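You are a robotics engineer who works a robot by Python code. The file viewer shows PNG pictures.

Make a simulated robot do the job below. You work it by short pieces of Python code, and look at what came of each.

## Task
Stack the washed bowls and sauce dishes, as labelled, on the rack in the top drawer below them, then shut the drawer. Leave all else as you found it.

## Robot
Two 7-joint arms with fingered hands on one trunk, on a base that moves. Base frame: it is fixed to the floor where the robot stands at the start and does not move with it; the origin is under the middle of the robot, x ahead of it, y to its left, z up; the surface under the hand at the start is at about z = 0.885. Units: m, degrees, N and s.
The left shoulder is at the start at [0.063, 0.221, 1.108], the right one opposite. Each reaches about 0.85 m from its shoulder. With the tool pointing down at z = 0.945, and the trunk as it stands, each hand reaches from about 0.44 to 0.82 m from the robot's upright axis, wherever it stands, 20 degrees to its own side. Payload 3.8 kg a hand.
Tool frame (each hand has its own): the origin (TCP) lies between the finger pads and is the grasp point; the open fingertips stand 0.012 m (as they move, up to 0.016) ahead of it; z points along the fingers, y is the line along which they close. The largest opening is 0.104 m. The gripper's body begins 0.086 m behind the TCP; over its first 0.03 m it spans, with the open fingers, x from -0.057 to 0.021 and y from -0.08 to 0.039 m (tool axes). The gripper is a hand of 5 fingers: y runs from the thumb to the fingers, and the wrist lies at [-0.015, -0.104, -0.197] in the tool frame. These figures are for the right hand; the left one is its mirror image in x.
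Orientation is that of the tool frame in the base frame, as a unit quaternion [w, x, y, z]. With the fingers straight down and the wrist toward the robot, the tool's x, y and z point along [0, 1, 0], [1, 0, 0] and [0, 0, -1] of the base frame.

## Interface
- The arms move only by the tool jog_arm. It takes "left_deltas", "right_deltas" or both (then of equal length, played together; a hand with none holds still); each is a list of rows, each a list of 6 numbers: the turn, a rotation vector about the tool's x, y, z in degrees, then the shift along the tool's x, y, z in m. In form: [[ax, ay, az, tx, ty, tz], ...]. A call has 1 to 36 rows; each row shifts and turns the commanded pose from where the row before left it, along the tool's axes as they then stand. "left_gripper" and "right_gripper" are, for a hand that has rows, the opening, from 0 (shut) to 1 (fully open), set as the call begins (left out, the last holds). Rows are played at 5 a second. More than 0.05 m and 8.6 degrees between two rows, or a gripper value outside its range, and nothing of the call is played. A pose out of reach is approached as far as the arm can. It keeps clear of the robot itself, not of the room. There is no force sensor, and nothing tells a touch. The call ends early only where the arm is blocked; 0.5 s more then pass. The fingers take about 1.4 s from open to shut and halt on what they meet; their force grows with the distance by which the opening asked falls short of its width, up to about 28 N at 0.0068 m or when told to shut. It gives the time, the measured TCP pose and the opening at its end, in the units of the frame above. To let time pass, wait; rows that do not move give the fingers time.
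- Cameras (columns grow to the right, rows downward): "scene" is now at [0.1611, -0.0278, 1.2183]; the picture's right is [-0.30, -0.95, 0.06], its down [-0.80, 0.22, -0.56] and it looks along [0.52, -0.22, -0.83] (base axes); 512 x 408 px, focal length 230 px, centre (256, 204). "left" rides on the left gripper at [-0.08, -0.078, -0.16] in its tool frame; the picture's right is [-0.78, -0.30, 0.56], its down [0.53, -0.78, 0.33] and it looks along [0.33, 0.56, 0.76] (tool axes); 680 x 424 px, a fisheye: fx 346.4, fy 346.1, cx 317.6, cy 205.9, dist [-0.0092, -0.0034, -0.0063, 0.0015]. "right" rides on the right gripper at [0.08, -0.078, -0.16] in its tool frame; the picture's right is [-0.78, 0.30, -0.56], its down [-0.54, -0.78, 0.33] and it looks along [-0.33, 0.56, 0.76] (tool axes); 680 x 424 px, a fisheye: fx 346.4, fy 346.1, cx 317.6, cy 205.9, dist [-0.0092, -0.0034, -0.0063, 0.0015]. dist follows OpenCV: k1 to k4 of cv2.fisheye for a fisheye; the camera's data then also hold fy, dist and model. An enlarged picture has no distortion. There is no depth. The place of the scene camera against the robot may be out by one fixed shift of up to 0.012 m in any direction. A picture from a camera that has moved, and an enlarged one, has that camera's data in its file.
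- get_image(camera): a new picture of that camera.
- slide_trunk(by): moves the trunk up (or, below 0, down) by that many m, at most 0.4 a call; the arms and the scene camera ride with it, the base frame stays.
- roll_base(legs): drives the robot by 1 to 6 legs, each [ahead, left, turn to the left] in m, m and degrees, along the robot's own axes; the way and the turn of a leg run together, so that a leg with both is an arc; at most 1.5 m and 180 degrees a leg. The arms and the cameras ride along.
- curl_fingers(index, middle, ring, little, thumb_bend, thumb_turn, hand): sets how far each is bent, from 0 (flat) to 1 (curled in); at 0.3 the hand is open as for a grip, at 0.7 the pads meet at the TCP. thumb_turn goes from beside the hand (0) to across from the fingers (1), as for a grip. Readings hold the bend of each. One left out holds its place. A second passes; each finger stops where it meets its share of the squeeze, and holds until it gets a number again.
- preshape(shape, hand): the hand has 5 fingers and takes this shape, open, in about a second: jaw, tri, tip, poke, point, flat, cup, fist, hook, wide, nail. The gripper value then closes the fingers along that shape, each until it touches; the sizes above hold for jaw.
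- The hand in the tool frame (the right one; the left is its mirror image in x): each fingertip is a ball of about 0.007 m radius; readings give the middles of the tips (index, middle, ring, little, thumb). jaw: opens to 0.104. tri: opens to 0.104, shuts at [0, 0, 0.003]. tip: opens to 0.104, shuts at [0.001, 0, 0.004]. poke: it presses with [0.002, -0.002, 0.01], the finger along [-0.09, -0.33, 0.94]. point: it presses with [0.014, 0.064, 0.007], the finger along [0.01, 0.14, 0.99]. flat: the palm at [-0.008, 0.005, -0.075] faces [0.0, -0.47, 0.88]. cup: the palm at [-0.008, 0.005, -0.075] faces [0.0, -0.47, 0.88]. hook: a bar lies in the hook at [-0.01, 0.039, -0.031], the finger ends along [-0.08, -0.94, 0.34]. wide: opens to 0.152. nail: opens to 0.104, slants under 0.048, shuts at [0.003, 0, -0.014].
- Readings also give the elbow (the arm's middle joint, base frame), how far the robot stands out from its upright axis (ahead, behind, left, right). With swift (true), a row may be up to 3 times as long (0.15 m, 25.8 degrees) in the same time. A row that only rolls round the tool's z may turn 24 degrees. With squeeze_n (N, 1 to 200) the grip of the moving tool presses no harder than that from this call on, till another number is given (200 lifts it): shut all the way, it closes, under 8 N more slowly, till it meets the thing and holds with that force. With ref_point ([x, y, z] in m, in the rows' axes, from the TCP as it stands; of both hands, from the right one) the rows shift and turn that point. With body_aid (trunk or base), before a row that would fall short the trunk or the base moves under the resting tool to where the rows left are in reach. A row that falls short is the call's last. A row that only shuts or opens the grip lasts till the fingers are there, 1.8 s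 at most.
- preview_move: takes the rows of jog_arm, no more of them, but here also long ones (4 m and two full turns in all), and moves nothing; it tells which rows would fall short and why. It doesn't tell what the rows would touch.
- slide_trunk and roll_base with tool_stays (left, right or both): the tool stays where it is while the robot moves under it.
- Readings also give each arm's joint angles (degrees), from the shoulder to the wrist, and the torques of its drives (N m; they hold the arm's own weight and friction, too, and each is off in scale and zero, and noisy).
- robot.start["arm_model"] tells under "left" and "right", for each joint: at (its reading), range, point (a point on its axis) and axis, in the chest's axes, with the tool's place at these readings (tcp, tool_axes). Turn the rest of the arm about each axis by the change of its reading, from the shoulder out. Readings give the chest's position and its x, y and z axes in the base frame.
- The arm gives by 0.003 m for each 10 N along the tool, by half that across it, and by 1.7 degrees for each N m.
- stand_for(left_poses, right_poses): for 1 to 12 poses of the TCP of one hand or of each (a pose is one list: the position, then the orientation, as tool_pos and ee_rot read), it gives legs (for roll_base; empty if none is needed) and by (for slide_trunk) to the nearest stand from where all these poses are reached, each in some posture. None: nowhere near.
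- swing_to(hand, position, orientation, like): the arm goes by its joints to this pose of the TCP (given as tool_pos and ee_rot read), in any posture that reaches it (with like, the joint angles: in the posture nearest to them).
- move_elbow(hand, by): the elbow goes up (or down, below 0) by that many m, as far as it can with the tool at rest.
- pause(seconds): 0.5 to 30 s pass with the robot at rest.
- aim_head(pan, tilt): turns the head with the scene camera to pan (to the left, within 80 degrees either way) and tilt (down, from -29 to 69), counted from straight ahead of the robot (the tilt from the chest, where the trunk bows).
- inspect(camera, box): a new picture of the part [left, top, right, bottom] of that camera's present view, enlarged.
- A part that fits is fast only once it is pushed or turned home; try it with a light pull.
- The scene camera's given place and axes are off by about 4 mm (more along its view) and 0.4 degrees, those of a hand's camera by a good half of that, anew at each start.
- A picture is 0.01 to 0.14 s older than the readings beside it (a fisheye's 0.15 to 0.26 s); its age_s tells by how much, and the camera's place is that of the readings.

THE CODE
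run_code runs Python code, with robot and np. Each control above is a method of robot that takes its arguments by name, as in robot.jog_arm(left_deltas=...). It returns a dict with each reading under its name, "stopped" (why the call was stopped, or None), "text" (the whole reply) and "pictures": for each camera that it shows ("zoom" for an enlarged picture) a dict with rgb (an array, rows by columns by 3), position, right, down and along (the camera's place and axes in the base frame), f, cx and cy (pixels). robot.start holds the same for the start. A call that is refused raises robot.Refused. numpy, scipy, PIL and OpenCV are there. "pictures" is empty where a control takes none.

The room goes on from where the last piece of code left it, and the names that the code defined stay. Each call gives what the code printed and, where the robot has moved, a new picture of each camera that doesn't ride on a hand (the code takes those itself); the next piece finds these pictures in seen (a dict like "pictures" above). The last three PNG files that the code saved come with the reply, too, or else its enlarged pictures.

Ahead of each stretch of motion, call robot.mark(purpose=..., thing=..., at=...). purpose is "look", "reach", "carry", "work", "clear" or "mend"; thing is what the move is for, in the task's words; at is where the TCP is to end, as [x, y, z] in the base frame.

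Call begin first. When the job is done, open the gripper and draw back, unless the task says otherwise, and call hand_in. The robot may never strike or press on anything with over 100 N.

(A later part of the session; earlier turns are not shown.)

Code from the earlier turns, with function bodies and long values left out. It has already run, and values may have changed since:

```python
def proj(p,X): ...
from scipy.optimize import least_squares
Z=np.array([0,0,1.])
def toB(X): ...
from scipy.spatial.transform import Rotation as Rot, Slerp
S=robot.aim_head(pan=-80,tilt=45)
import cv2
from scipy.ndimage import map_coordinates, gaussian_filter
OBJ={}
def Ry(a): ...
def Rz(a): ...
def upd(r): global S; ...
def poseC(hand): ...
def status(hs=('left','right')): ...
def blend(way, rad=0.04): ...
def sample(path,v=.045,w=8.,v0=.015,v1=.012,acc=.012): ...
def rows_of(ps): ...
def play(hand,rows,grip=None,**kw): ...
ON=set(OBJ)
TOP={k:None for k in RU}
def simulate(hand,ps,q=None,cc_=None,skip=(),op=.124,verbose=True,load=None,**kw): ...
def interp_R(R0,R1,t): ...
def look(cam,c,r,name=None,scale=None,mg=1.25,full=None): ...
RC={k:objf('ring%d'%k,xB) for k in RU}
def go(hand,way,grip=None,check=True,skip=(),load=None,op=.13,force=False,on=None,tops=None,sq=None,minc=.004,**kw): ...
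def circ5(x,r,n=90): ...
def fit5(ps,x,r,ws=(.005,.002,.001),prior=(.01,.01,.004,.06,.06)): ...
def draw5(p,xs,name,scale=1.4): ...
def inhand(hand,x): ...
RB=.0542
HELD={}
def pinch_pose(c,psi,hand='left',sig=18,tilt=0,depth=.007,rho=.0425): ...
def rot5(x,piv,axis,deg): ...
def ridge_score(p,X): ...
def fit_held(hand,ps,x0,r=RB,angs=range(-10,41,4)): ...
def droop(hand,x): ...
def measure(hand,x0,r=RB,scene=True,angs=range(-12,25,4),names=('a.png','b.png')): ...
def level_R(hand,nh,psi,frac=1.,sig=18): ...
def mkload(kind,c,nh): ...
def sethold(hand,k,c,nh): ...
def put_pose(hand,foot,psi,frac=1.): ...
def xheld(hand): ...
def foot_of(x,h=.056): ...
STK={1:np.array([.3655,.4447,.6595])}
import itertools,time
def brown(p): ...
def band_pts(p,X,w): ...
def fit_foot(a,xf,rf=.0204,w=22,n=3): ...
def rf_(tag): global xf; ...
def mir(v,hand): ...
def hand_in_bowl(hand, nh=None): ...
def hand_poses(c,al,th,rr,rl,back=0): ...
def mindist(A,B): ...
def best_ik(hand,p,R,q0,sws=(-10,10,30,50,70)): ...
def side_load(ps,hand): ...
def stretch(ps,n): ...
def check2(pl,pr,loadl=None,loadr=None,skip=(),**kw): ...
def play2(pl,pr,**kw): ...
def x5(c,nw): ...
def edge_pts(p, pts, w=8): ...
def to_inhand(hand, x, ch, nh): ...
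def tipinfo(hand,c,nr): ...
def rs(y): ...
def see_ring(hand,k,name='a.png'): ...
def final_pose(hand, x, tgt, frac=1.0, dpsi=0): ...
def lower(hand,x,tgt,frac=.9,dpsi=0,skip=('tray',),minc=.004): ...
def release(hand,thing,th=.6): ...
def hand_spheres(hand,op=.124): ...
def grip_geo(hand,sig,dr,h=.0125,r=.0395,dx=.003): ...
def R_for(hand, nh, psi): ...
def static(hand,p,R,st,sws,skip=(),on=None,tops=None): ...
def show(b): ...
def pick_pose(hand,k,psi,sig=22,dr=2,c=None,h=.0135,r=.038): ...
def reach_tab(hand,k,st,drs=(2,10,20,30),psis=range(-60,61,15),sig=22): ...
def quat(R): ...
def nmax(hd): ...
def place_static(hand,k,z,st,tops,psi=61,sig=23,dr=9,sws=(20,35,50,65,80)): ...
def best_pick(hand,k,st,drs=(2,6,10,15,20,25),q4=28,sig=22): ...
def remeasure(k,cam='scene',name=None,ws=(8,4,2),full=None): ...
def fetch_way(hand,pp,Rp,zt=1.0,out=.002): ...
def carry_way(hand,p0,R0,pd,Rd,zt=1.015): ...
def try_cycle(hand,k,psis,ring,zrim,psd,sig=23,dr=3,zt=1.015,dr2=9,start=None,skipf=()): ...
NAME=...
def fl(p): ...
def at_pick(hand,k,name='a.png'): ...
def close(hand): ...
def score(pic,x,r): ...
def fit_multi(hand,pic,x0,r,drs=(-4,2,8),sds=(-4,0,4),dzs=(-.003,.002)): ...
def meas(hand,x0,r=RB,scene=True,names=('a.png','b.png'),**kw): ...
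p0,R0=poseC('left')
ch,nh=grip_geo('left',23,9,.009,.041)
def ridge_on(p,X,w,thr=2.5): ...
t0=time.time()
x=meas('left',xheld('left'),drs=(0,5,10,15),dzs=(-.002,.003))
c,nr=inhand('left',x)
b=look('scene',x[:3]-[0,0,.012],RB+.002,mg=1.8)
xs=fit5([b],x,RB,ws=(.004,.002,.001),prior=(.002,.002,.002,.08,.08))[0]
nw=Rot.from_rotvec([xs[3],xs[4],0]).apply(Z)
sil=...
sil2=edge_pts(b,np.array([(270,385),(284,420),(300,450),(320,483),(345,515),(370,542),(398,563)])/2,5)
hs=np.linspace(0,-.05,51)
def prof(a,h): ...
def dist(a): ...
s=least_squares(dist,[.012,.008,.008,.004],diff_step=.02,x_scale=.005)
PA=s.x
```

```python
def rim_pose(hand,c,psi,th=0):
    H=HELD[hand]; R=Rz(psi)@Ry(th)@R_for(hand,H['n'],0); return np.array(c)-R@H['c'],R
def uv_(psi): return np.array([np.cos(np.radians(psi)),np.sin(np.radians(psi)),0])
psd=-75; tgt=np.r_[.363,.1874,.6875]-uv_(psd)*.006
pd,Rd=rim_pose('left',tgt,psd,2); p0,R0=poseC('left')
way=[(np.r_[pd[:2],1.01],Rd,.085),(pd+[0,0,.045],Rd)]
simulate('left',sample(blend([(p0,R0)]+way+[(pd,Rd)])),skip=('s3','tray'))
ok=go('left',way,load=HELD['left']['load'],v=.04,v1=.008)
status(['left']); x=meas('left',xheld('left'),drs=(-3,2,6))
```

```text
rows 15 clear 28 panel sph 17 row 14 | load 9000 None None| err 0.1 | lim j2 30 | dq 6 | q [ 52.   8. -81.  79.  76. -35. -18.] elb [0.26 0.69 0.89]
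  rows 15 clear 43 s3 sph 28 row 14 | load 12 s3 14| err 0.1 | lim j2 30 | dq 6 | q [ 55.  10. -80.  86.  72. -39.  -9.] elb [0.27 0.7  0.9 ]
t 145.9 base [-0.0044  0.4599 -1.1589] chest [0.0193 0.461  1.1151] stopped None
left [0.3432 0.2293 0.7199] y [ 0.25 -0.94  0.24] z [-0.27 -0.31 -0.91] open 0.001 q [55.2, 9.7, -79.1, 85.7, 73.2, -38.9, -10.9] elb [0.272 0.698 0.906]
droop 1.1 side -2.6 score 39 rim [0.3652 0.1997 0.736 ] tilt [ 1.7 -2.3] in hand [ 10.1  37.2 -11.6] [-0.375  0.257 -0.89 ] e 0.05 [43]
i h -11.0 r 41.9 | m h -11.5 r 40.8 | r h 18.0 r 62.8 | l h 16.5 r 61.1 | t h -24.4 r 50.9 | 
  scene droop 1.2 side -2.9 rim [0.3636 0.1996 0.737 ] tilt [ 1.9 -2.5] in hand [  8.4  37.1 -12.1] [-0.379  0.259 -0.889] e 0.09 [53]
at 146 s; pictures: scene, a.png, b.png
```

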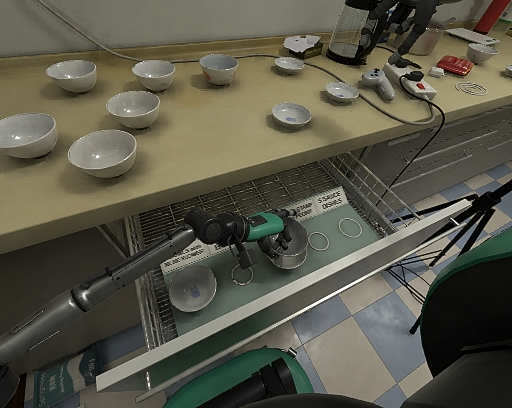

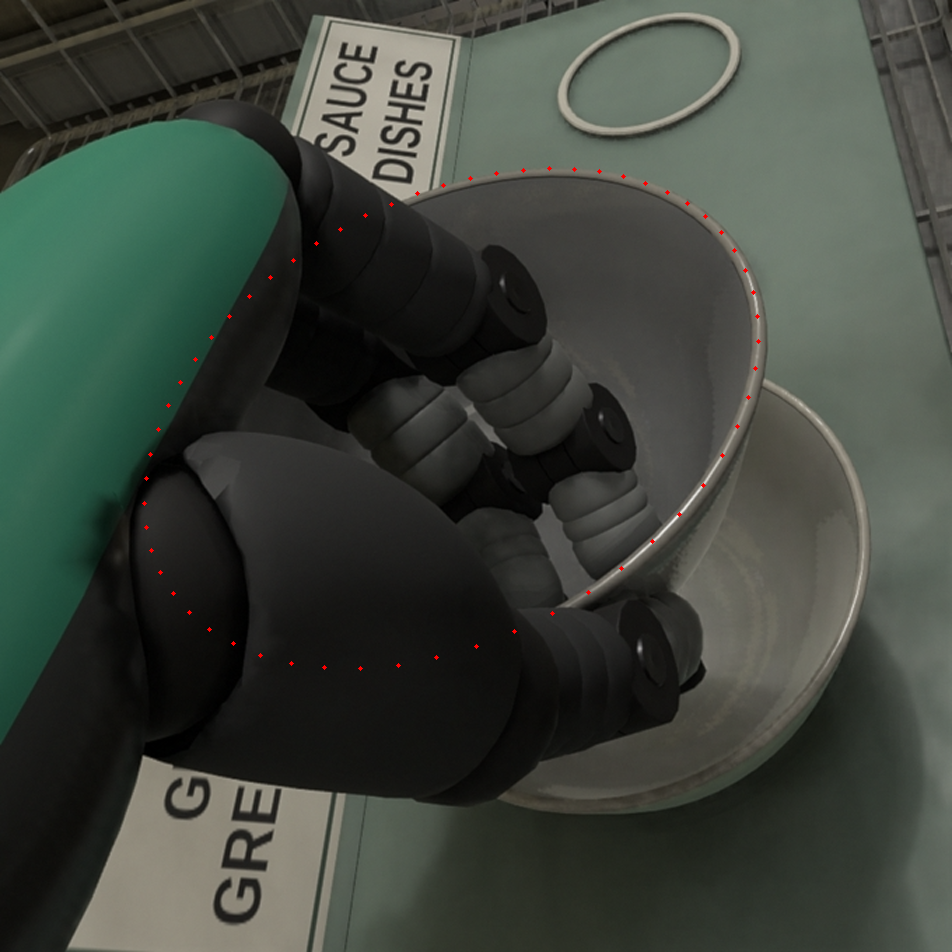

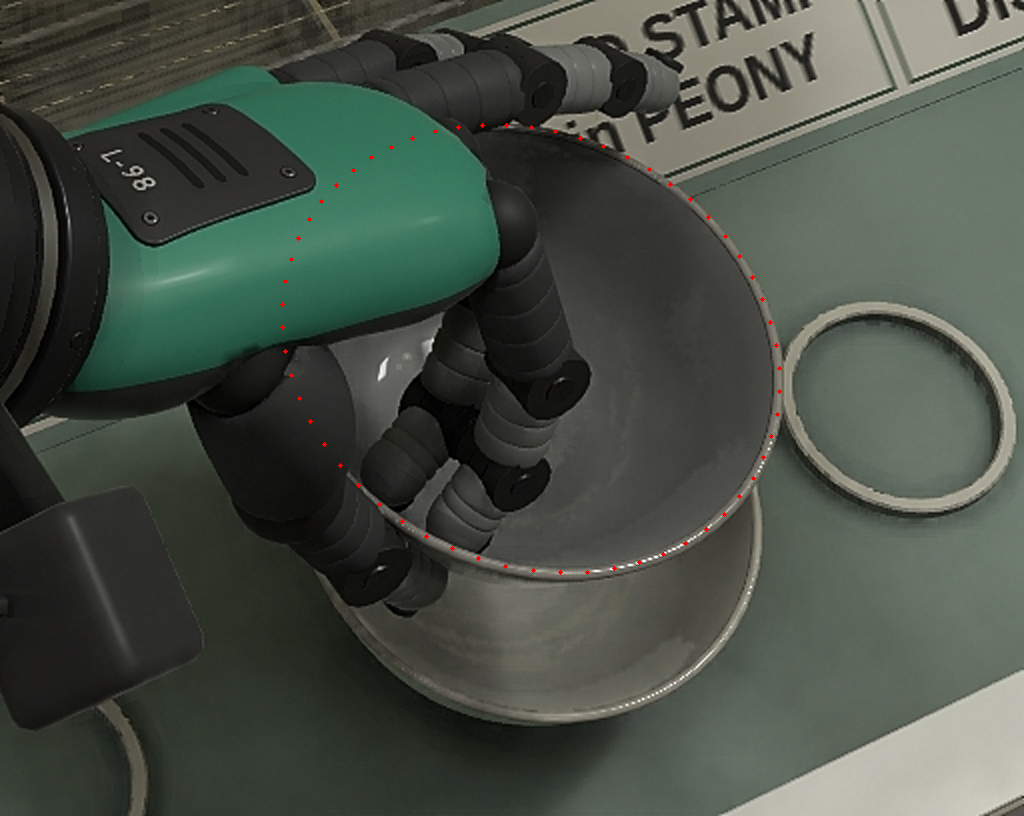

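```python
def see_top(hand,k,r=RB,name='a.png'):
    z=look(hand,STK[k][:3],r,mg=1.3); x0=np.r_[STK[k][:3],0,0] if len(STK[k])==3 else STK[k]
    xx,e,n=fit5([z],x0,r,ws=(.003,.0015,.001),prior=(.004,.004,.0003,.005,.005))
    if name: draw5(z,[(xx,r)],name)
    print('top of',k,xx[:3],'was',STK[k][:3],'e %.2f'%e,n); return xx
xt=see_top('left',3,name='c.png')
def nest_pose(hand,x,top,psi,th=9,dl=.0055,gap=.0108):
    c,nh=inhand(hand,x); sethold(hand,HELD[hand]['k'],c,nh)
    p,R=rim_pose(hand,np.r_[top[:2],0]+uv_(psi)*dl,psi,th); tz=(p+R@np.array(S[hand+'_fingertips'][4]))[2]
    p[2]+=top[2]+gap-tz; print('rim will be %.1f above'%((p+R@c)[2]*1000-top[2]*1000)); return p,R
def descend(hand,pd,Rd,skip,minc=.003):
    p0,R0=poseC(hand); h=p0[2]-pd[2]
    ok=go(hand,[(pd+[0,0,min(.02,h*.5)],Rd,.012),(pd,Rd)],skip=skip,v=.018,v1=.005,v0=.012,minc=minc)
    print('asked',pd,'is',poseC(hand)[0],S[hand+'_joint torques'],S[hand+'_bend']); return ok
pd,Rd=nest_pose('left',x,xt[:3],-75)
if descend('left',pd,Rd,('s3','tray')): x=meas('left',xheld('left'),drs=(-3,2),sds=(0,))
```

```text
top of 3 [0.3596 0.1875 0.6615] was [0.362  0.1873 0.6615] e 0.11 [29]
rim will be 27.4 above
  rows 4 clear 39 panel sph 4 row 3 | load 9000 None None| err 0.1 | lim j2 24 | dq 6 | q [ 56.   1. -81.  73.  76. -43. -12.] elb [0.27 0.65 0.9 ]
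asked [0.3383 0.2137 0.6783] is [0.3372 0.2114 0.6769] [10.03, -6.77, 5.95, 3.82, 0.38, 1.24, -0.03] [0.75, 0.77, 0.0, 0.01, 0.69, 1.0]
droop 8.3 side -0.2 score 39 rim [0.3599 0.1793 0.685 ] tilt [8.1 2. ] in hand [11.2 37.5 -9.3] [-0.373  0.245 -0.895] e 0.05 [43]
i h -8.2 r 42.9 | m h -8.5 r 41.9 | r h 19.8 r 62.1 | l h 18.6 r 60.5 | t h -21.4 r 52.1 | 
  scene droop 8.9 side 0.0 rim [0.3589 0.1789 0.686 ] tilt [8.6 2.3] in hand [ 9.8 37.7 -9.7] [-0.369  0.254 -0.894] e 0.10 [46]
at 147 s; pictures: scene, c.png, a.png, b.png
```

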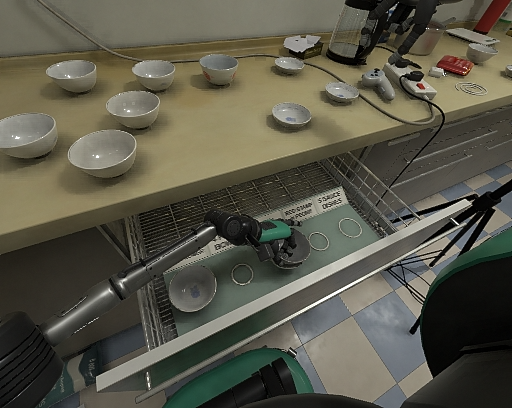

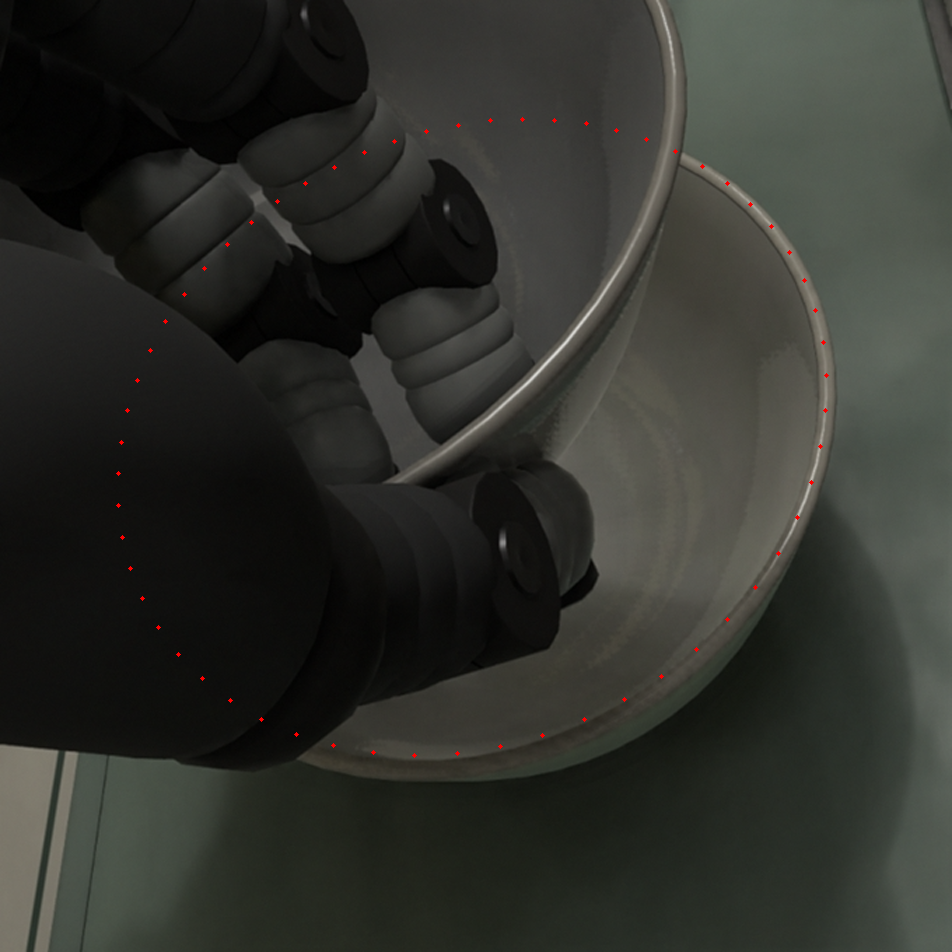

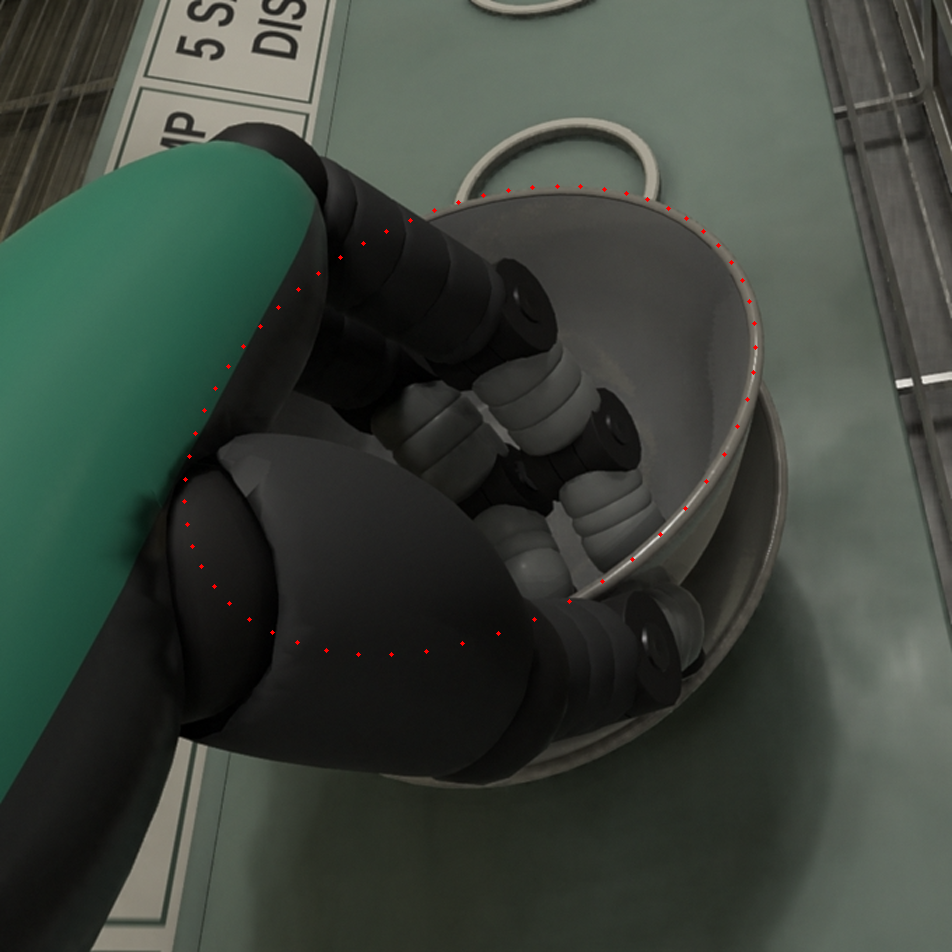

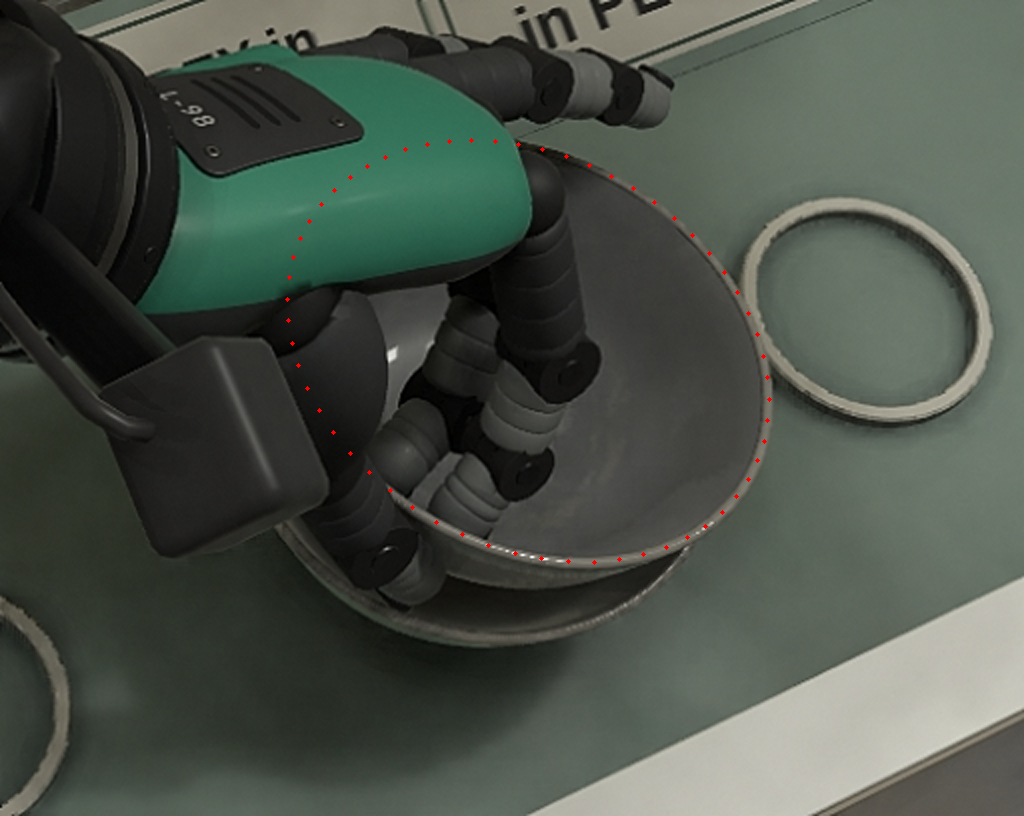

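```python
release('left',NAME['Grey'],th=.55)
x=meas('left',np.r_[.361,.186,.675,np.radians([3,1])],drs=(-6,0,6),sds=(-3,3))
```

```text
148.3 [0.73, 0.74, 0.0, 0.01, 0.49, 1.0] [[-6.0, 1.0, -1.0], [10.0, -1.0, -4.0], [-1.0, -28.0, 3.0]] [0.3368 0.2116 0.677 ]
droop 1.2 side 1.7 score 37 rim [0.3607 0.187  0.6738] tilt [0.7 2. ] in hand [18.  29.4 -0.6] [-0.351  0.125 -0.928] e 0.05 [40]
i h 4.8 r 36.7 | m h 2.4 r 31.2 | r h 25.1 r 68.8 | l h 27.2 r 63.2 | t h -4.2 r 60.5 | 
  scene droop 1.5 side 1.6 rim [0.3585 0.1874 0.6777] tilt [1.1 1.9] in hand [14.6 28.8 -3.5] [-0.354  0.131 -0.926] e 0.07 [51]
at 148 s; pictures: scene, a.png, b.png
```

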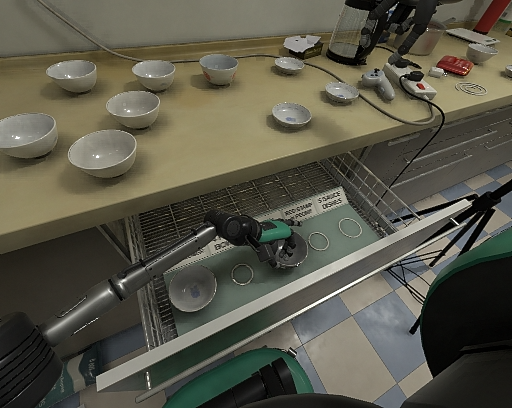

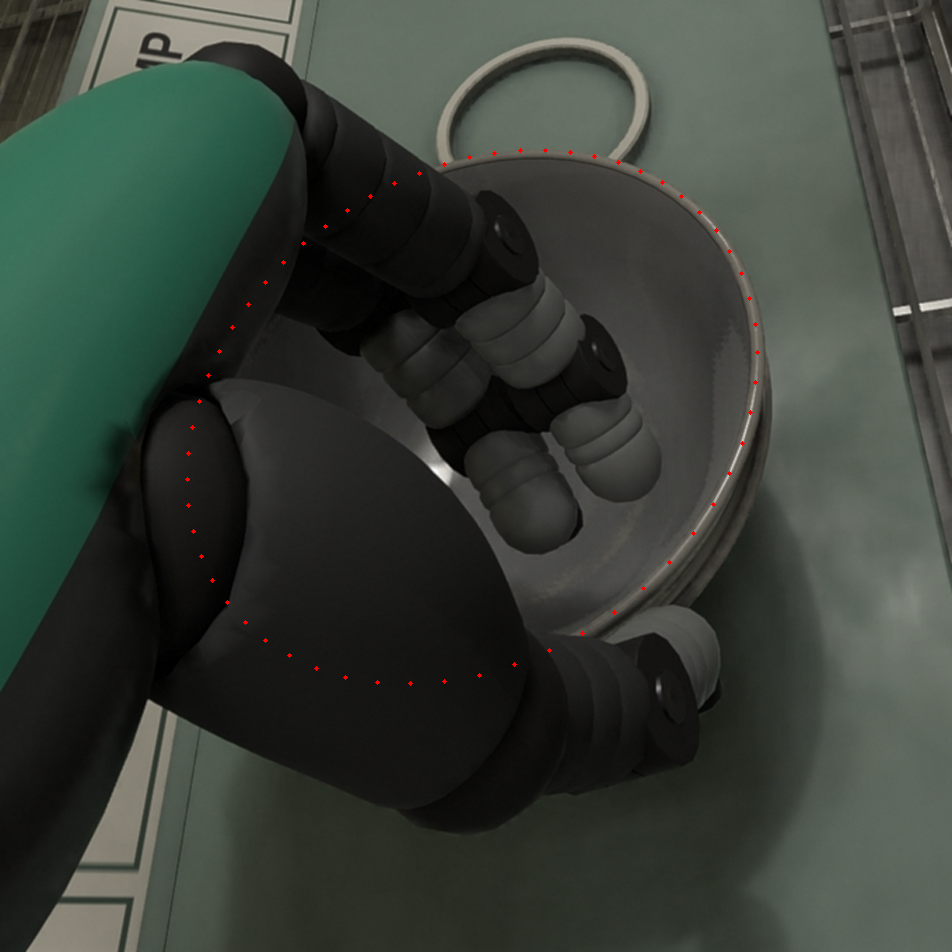

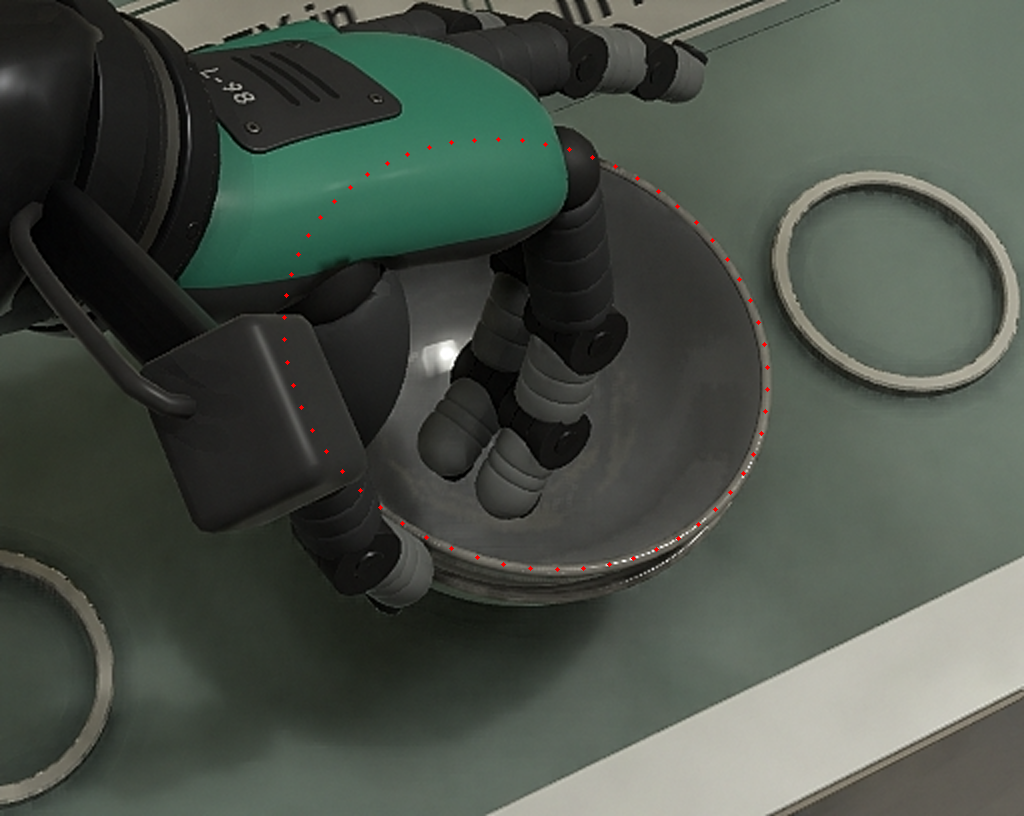

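```python
TOP[3]=.675; STK[3]=np.array([.360,.187,.675]); HELD.pop('left',None)
def fetch_way(hand,pp,Rp,zt=1.0,out=.005):
    p0,R0=poseC(hand); w=[]
    if p0[2]<.8:
        y=R0[:,1].copy(); y[2]=0
        w=[(p0-y*out+[0,0,.012],R0,.006),(np.r_[p0[:2]-y[:2]*out,.80],R0,.02),(np.r_[p0[:2]+[.01,0],zt],interp_R(R0,Rp,.1),.08)]
    return w+[(np.r_[pp[:2],zt],Rp,.035),(pp,Rp)]
def at_pick(hand,k,name='a.png'):
    z=look(hand,OBJ[k][:3],OBJ[k][3],mg=1.4); r=OBJ[k][3]-.0003
    x,e,n=fit5([z],np.r_[OBJ[k][:3],0,0],r,ws=(.005,.002,.001),prior=(.01,.01,.0015,.004,.004)); draw5(z,[(x,r)],name)
    c,nr=inhand(hand,x); print(k,'seen',x[:3],'d',((x[:3]-OBJ[k][:3])*1000).round(1),'e %.2f'%e,n,'in hand',(c*1000).round(1)); tipinfo(hand,c,nr); return x
k='F'; OBJ[k][:2]=[.5645,.5108]; pp,Rp=pick_pose('left',k,-35,22,4,h=.014,r=.040)
robot.mark(purpose='reach',thing=NAME[k],at=fl(pp))
ok=go('left',fetch_way('left',pp,Rp),skip=(k,'tray','s3'),v1=.006)
status(['left']); xk=at_pick('left',k)
```

```text
rows 20 clear 22 counter sph 28 row 19 | load 9000 None None| err 0.1 | lim j2 24 | dq 6 | q [ 65.  47. -49. 105.  80. -63.  18.] elb [0.25 0.88 1.  ]
t 152.8 base [-0.0044  0.4599 -1.1589] chest [0.019  0.4612 1.1156] stopped None
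left [0.531  0.5272 0.9191] y [ 0.82 -0.57  0.06] z [-0.17 -0.34 -0.92] open 0.013 q [66.3, 48.1, -50.7, 104.9, 80.8, -62.3, 18.4] elb [0.251 0.879 1.004]
F seen [0.5628 0.5144 0.9403] d [-1.7  3.6 -0.7] e 0.05 [53] in hand [ -0.1  34.6 -20.6]
i h -15.8 r 37.5 | m h -18.7 r 35.8 | r h -10.9 r 70.0 | l h -6.1 r 69.1 | t h -20.1 r 64.1 |
at 153 s; pictures: scene, a.png
```

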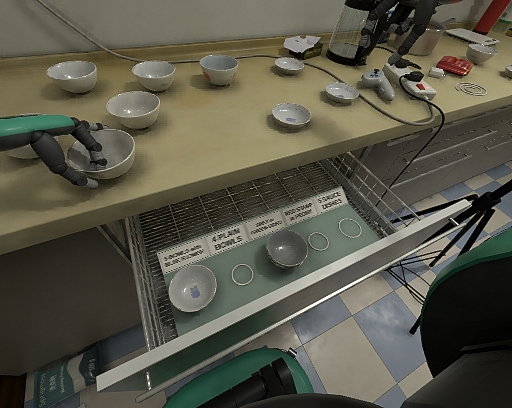

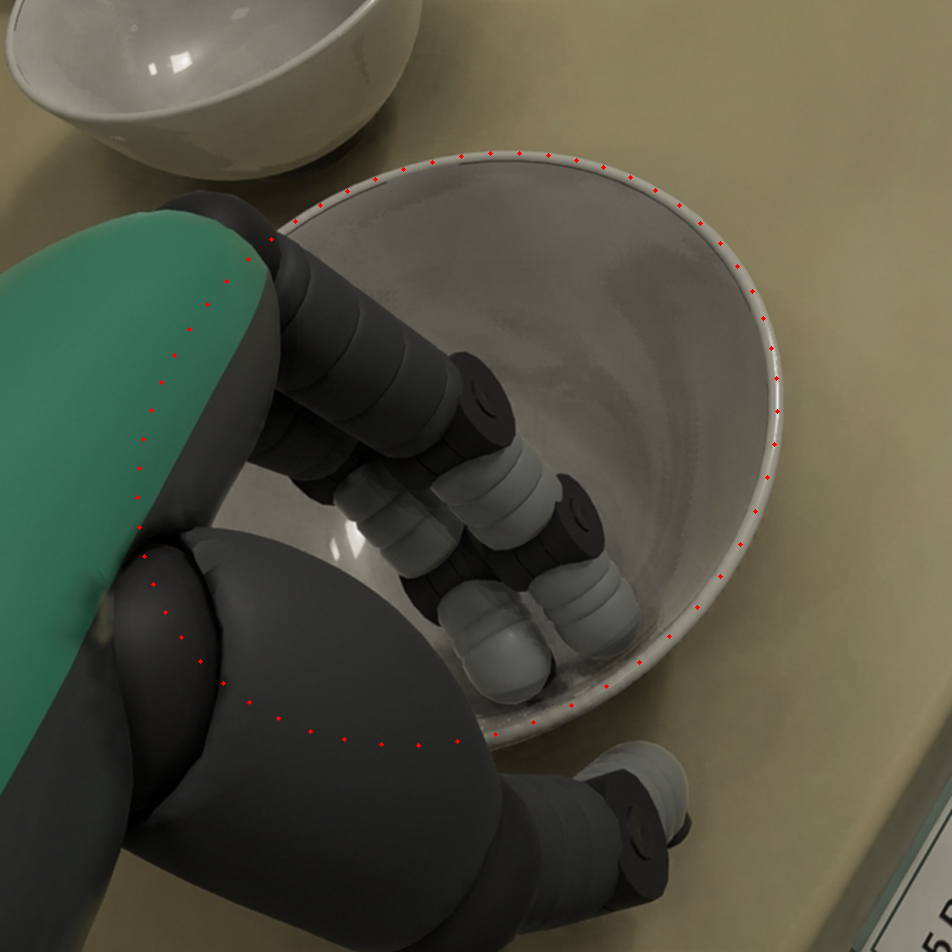

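```python
print(np.degrees(xk[3:]),S['left_fingertips'])
x=meas('left',np.r_[OBJ[k][:3],0,0],drs=(-4,0,4),sds=(0,))
```

```text
[-3.0019 -4.2684] [[-0.0059, -0.0001, -0.0001], [0.0098, -0.0005, -0.0033], [0.0334, 0.0969, -0.0244], [0.053, 0.0762, -0.0369], [-0.0007, -0.0282, 0.0033]]
droop -4.8 side -0.2 score 51 rim [0.5627 0.5141 0.9403] tilt [-2.6 -4. ] in hand [ -0.3  34.7 -20.4] [-0.38  -0.021 -0.925] e 0.05 [54]
i h -15.9 r 37.5 | m h -18.9 r 35.8 | r h -10.5 r 70.1 | l h -5.9 r 69.3 | t h -20.4 r 64.1 | 
  scene droop -4.6 side -0.2 rim [0.5599 0.5132 0.943 ] tilt [-2.5 -3.8] in hand [ -3.6  33.1 -22.2] [-0.381 -0.017 -0.924] e 0.13 [74]
at 153 s; pictures: a.png, b.png
```

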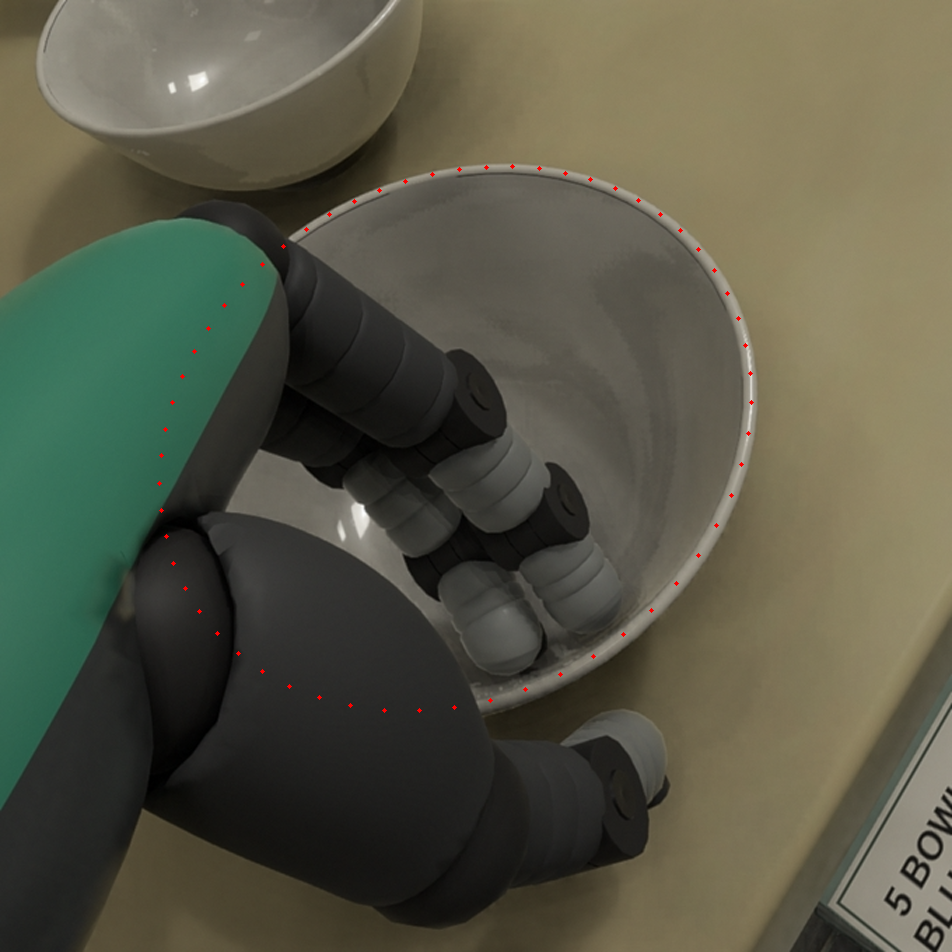

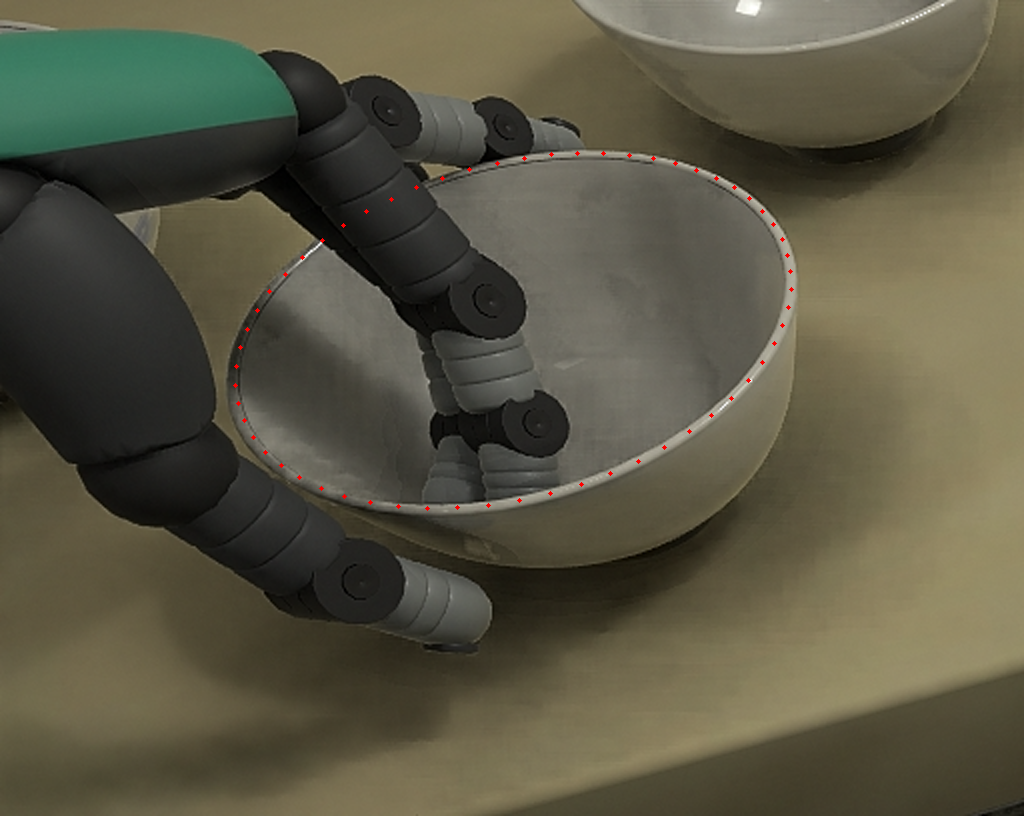

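```python
def close(hand,i=.785,m=.795):
    upd(robot.curl_fingers(hand=hand,index=i,middle=m,thumb_bend=.8)); print(S['time'],S[hand+'_bend'],np.round(np.array(S[hand+'_fingertips'])[[0,1,4]]*1000,1).tolist())
close('left')
x=meas('left',np.r_[.567,.510,.941,0,0],drs=(-6,-2,2),sds=(0,))
```

```text
154.2 [0.74, 0.73, 0.0, 0.01, 0.68, 1.0] [[-4.3, 0.0, -2.3], [11.8, 0.8, -3.2], [0.0, -12.8, 3.1]]
droop -0.6 side -0.3 score 48 rim [0.5657 0.5126 0.9408] tilt [-0.1 -0.6] in hand [  1.5  39.2 -18.3] [-0.378  0.059 -0.924] e 0.04 [50]
i h -14.9 r 40.1 | m h -20.1 r 37.5 | r h -3.0 r 66.1 | l h -0.1 r 66.1 | t h -22.3 r 51.7 | 
  scene droop 0.1 side -0.2 rim [0.5627 0.5114 0.9427] tilt [ 0.2 -0.1] in hand [ -1.8  37.6 -19.2] [-0.376  0.07  -0.924] e 0.03 [57]
at 154 s; pictures: scene, a.png, b.png
```

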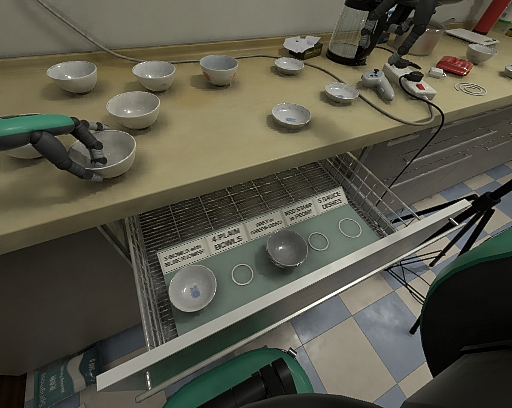

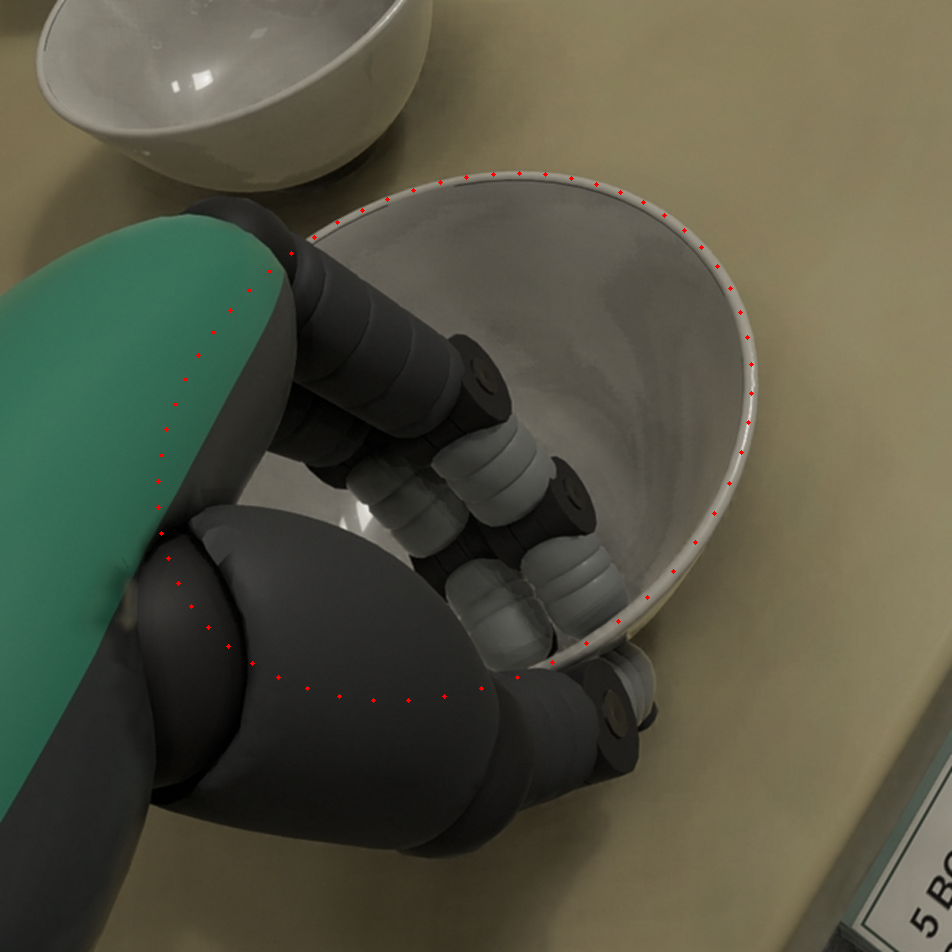

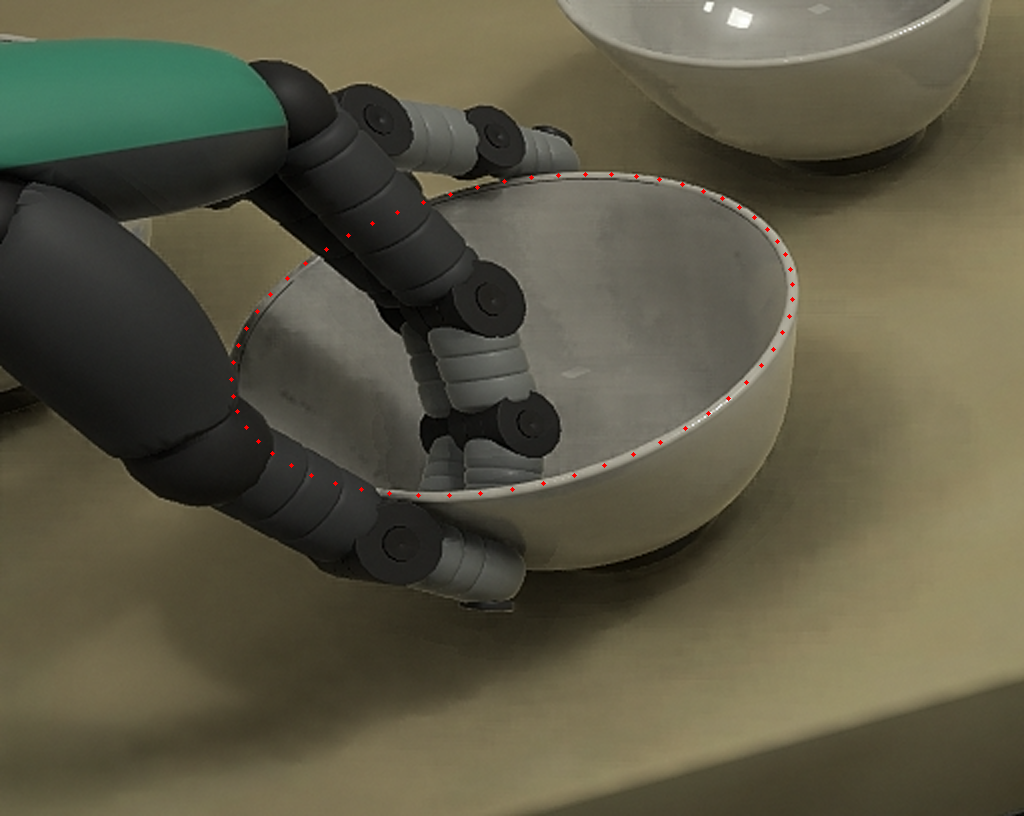

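```python
p,R=poseC('left'); pd=p+uv_(-35)*.0065
robot.mark(purpose='mend',thing=NAME[k],at=fl(pd))
upd(robot.curl_fingers(hand='left',index=.73,middle=.735,thumb_bend=.52))
play('left',rows_of([(p,R),(pd,R)]))
print(S['left_fingertips']); xk=at_pick('left',k)
c,nr=inhand('left',xk)
if c[1]<.0345: close('left')
x=meas('left',np.r_[.569,.510,.941,0,0],drs=(-4,0,4),sds=(0,))
```

```text
[[-0.0054, 0.0007, -0.001], [0.0111, 0.0, -0.0008], [0.0334, 0.0969, -0.0244], [0.053, 0.0762, -0.0369], [0.0004, -0.0321, 0.0031]]
F seen [0.566  0.5134 0.9405] d [ 1.5  2.6 -0.5] e 0.04 [53] in hand [  0.9  30.9 -20.5]
i h -17.3 r 32.2 | m h -23.8 r 29.7 | r h -5.1 r 73.4 | l h -2.2 r 70.9 | t h -25.1 r 62.5 | 
157.3 [0.76, 0.76, 0.0, 0.01, 0.68, 1.0] [[-4.7, -2.5, -6.4], [9.9, -3.1, -10.3], [0.6, -15.4, 3.9]]
droop 0.0 side -0.8 score 46 rim [0.5706 0.5119 0.9391] tilt [ 0.7 -0.4] in hand [  2.   35.6 -18.4] [-0.388  0.066 -0.919] e 0.03 [48]
i h -11.0 r 39.0 | m h -13.1 r 38.1 | r h -2.6 r 69.1 | l h -0.1 r 67.8 | t h -23.4 r 50.5 | 
  scene droop 0.4 side -1.1 rim [0.571  0.5112 0.9404] tilt [ 1.1 -0.2] in hand [  1.2  36.3 -19.4] [-0.391  0.073 -0.917] e 0.11 [57]
at 157 s; pictures: scene, a.png, b.png
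```

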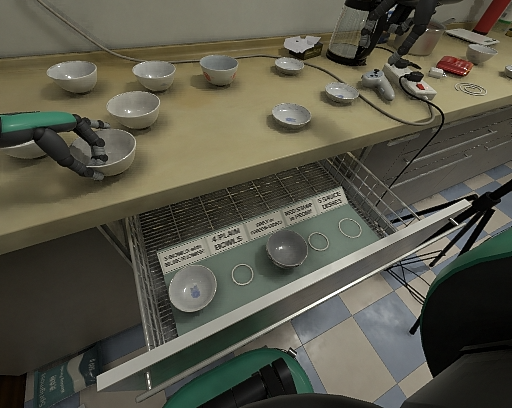

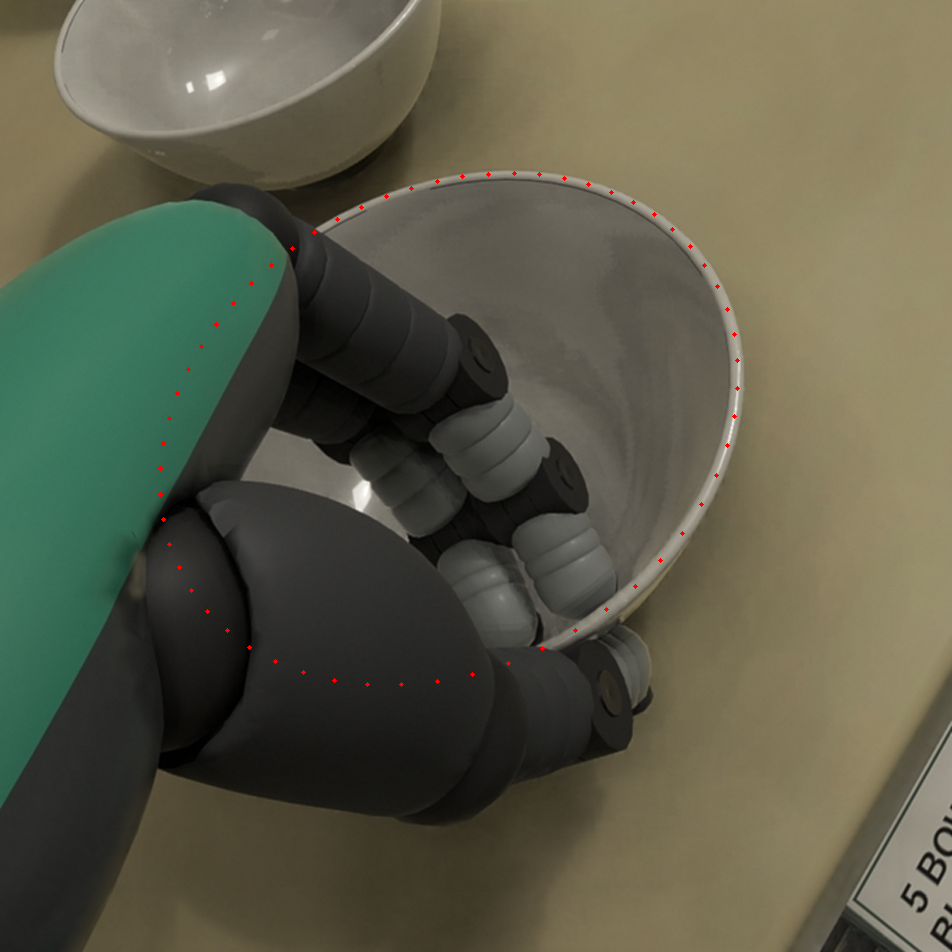

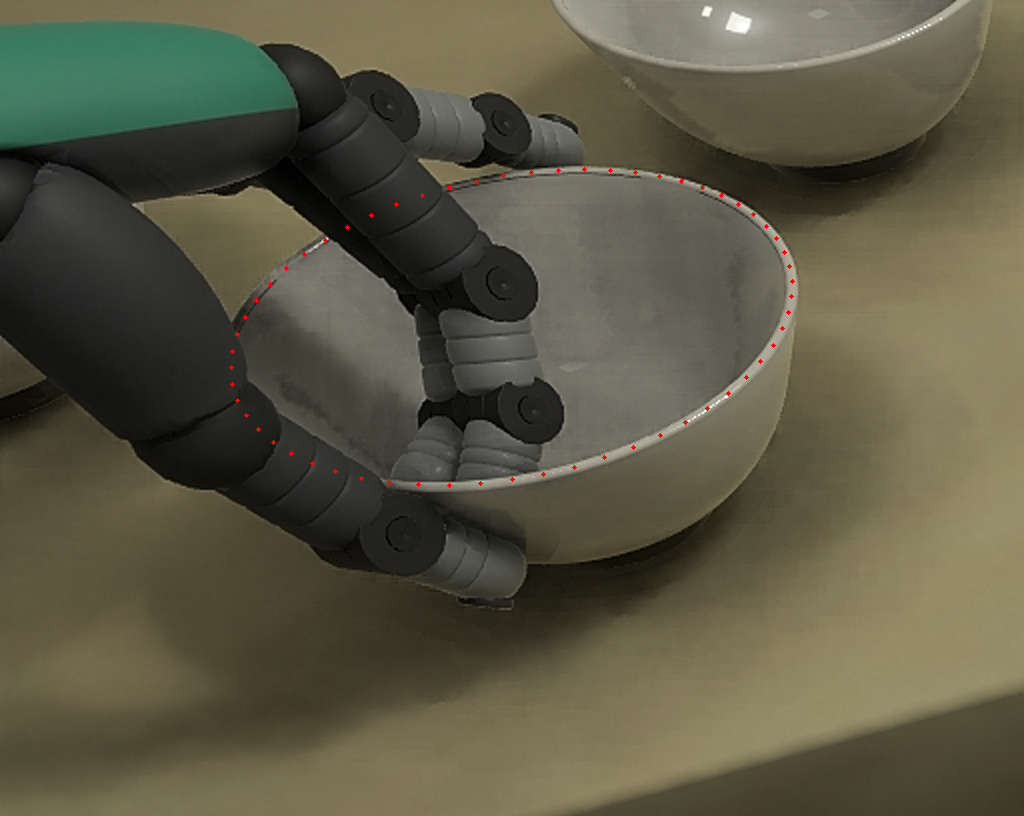

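```python
def carry(hand,k,c,psi,th,sig=22,dr=11,h=.011,zt=1.015,via=None,**kw):
    ON.discard(k); p0,R0=poseC(hand); ch,nh=grip_geo(hand,sig,dr,h,.040,.005); sethold(hand,k,ch,nh)
    pd,Rd=rim_pose(hand,c,psi,th); R1=Rd.copy()
    y=R0[:,1]; Rl=R_for(hand,nh,np.degrees(np.arctan2(*(R0@(np.array([0,1.,0])-nh*nh[1]))[[1,0]])))
    way=[(p0+[0,0,.02],R0,.008),(np.r_[p0[:2],zt],interp_R(R0,Rl,.6),.045)]+(via or [])+[(np.r_[pd[:2],zt],interp_R(Rl,Rd,.93),.085),(np.r_[pd[:2],max(.83,pd[2]+.02)],Rd,.02),(pd,Rd)]
    ld=HELD[hand]['load']; ps=sample(blend([(p0,R0)]+way),v=.04,v1=.008,**kw); i0=next(i for i,a in enumerate(ps) if a[0][2]>p0[2]+.03)
    q=simulate(hand,ps[:i0+1],verbose=False,skip=('counter',))
    q2,w,e,lw,Q=simulate(hand,ps[i0:],q=q[0],load=ld)
    if min(w[0],q[1][0])<.003 or max(e,q[2])>.002 or lw[0]<.005: print('NOT PLAYED',q[1]); return False
    return play(hand,rows_of(ps))
robot.mark(purpose='carry',thing=NAME[k],at=fl(np.r_[RC[2][:2],.65]))
if carry('left',k,[.361,.3172,.722],-62,0):
    status(['left']); x=meas('left',xheld('left'),drs=(-5,0,5),sds=(-2,2)); xr=see_ring('left',2,'c.png')
```

```text
rows 17 clear 37 panel sph 17 row 16 | load 30 s3 16| err 0.0 | lim j4 18 | dq 4 | q [ 49.  32. -78. 106.  61. -36.   7.] elb [0.23 0.81 0.91]
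t 161.5 base [-0.0044  0.4599 -1.1589] chest [0.019  0.4612 1.1158] stopped None
left [0.3349 0.3423 0.705 ] y [ 0.46 -0.87  0.17] z [-0.27 -0.32 -0.91] open 0.0029 q [48.7, 31.5, -77.3, 105.9, 61.1, -36.4, 6.7] elb [0.231 0.809 0.905]
droop -1.1 side -3.3 score 44 rim [0.3575 0.3155 0.724 ] tilt [ 0.6 -3.5] in hand [  2.1  37.1 -14.7] [-0.433  0.155 -0.888] e 0.06 [48]
i h -11.2 r 40.7 | m h -13.0 r 40.7 | r h 4.4 r 68.1 | l h 3.8 r 67.8 | t h -24.8 r 50.6 | 
  scene droop -1.8 side -3.8 rim [0.3569 0.3152 0.724 ] tilt [ 0.1 -4.2] in hand [  1.5  37.1 -14.4] [-0.44   0.142 -0.887] e 0.07 [58]
ring 2 [0.3622 0.316 ] nominal [0.3628 0.3172] e 0.93 [43]
at 161 s; pictures: scene, a.png, b.png, c.png
```

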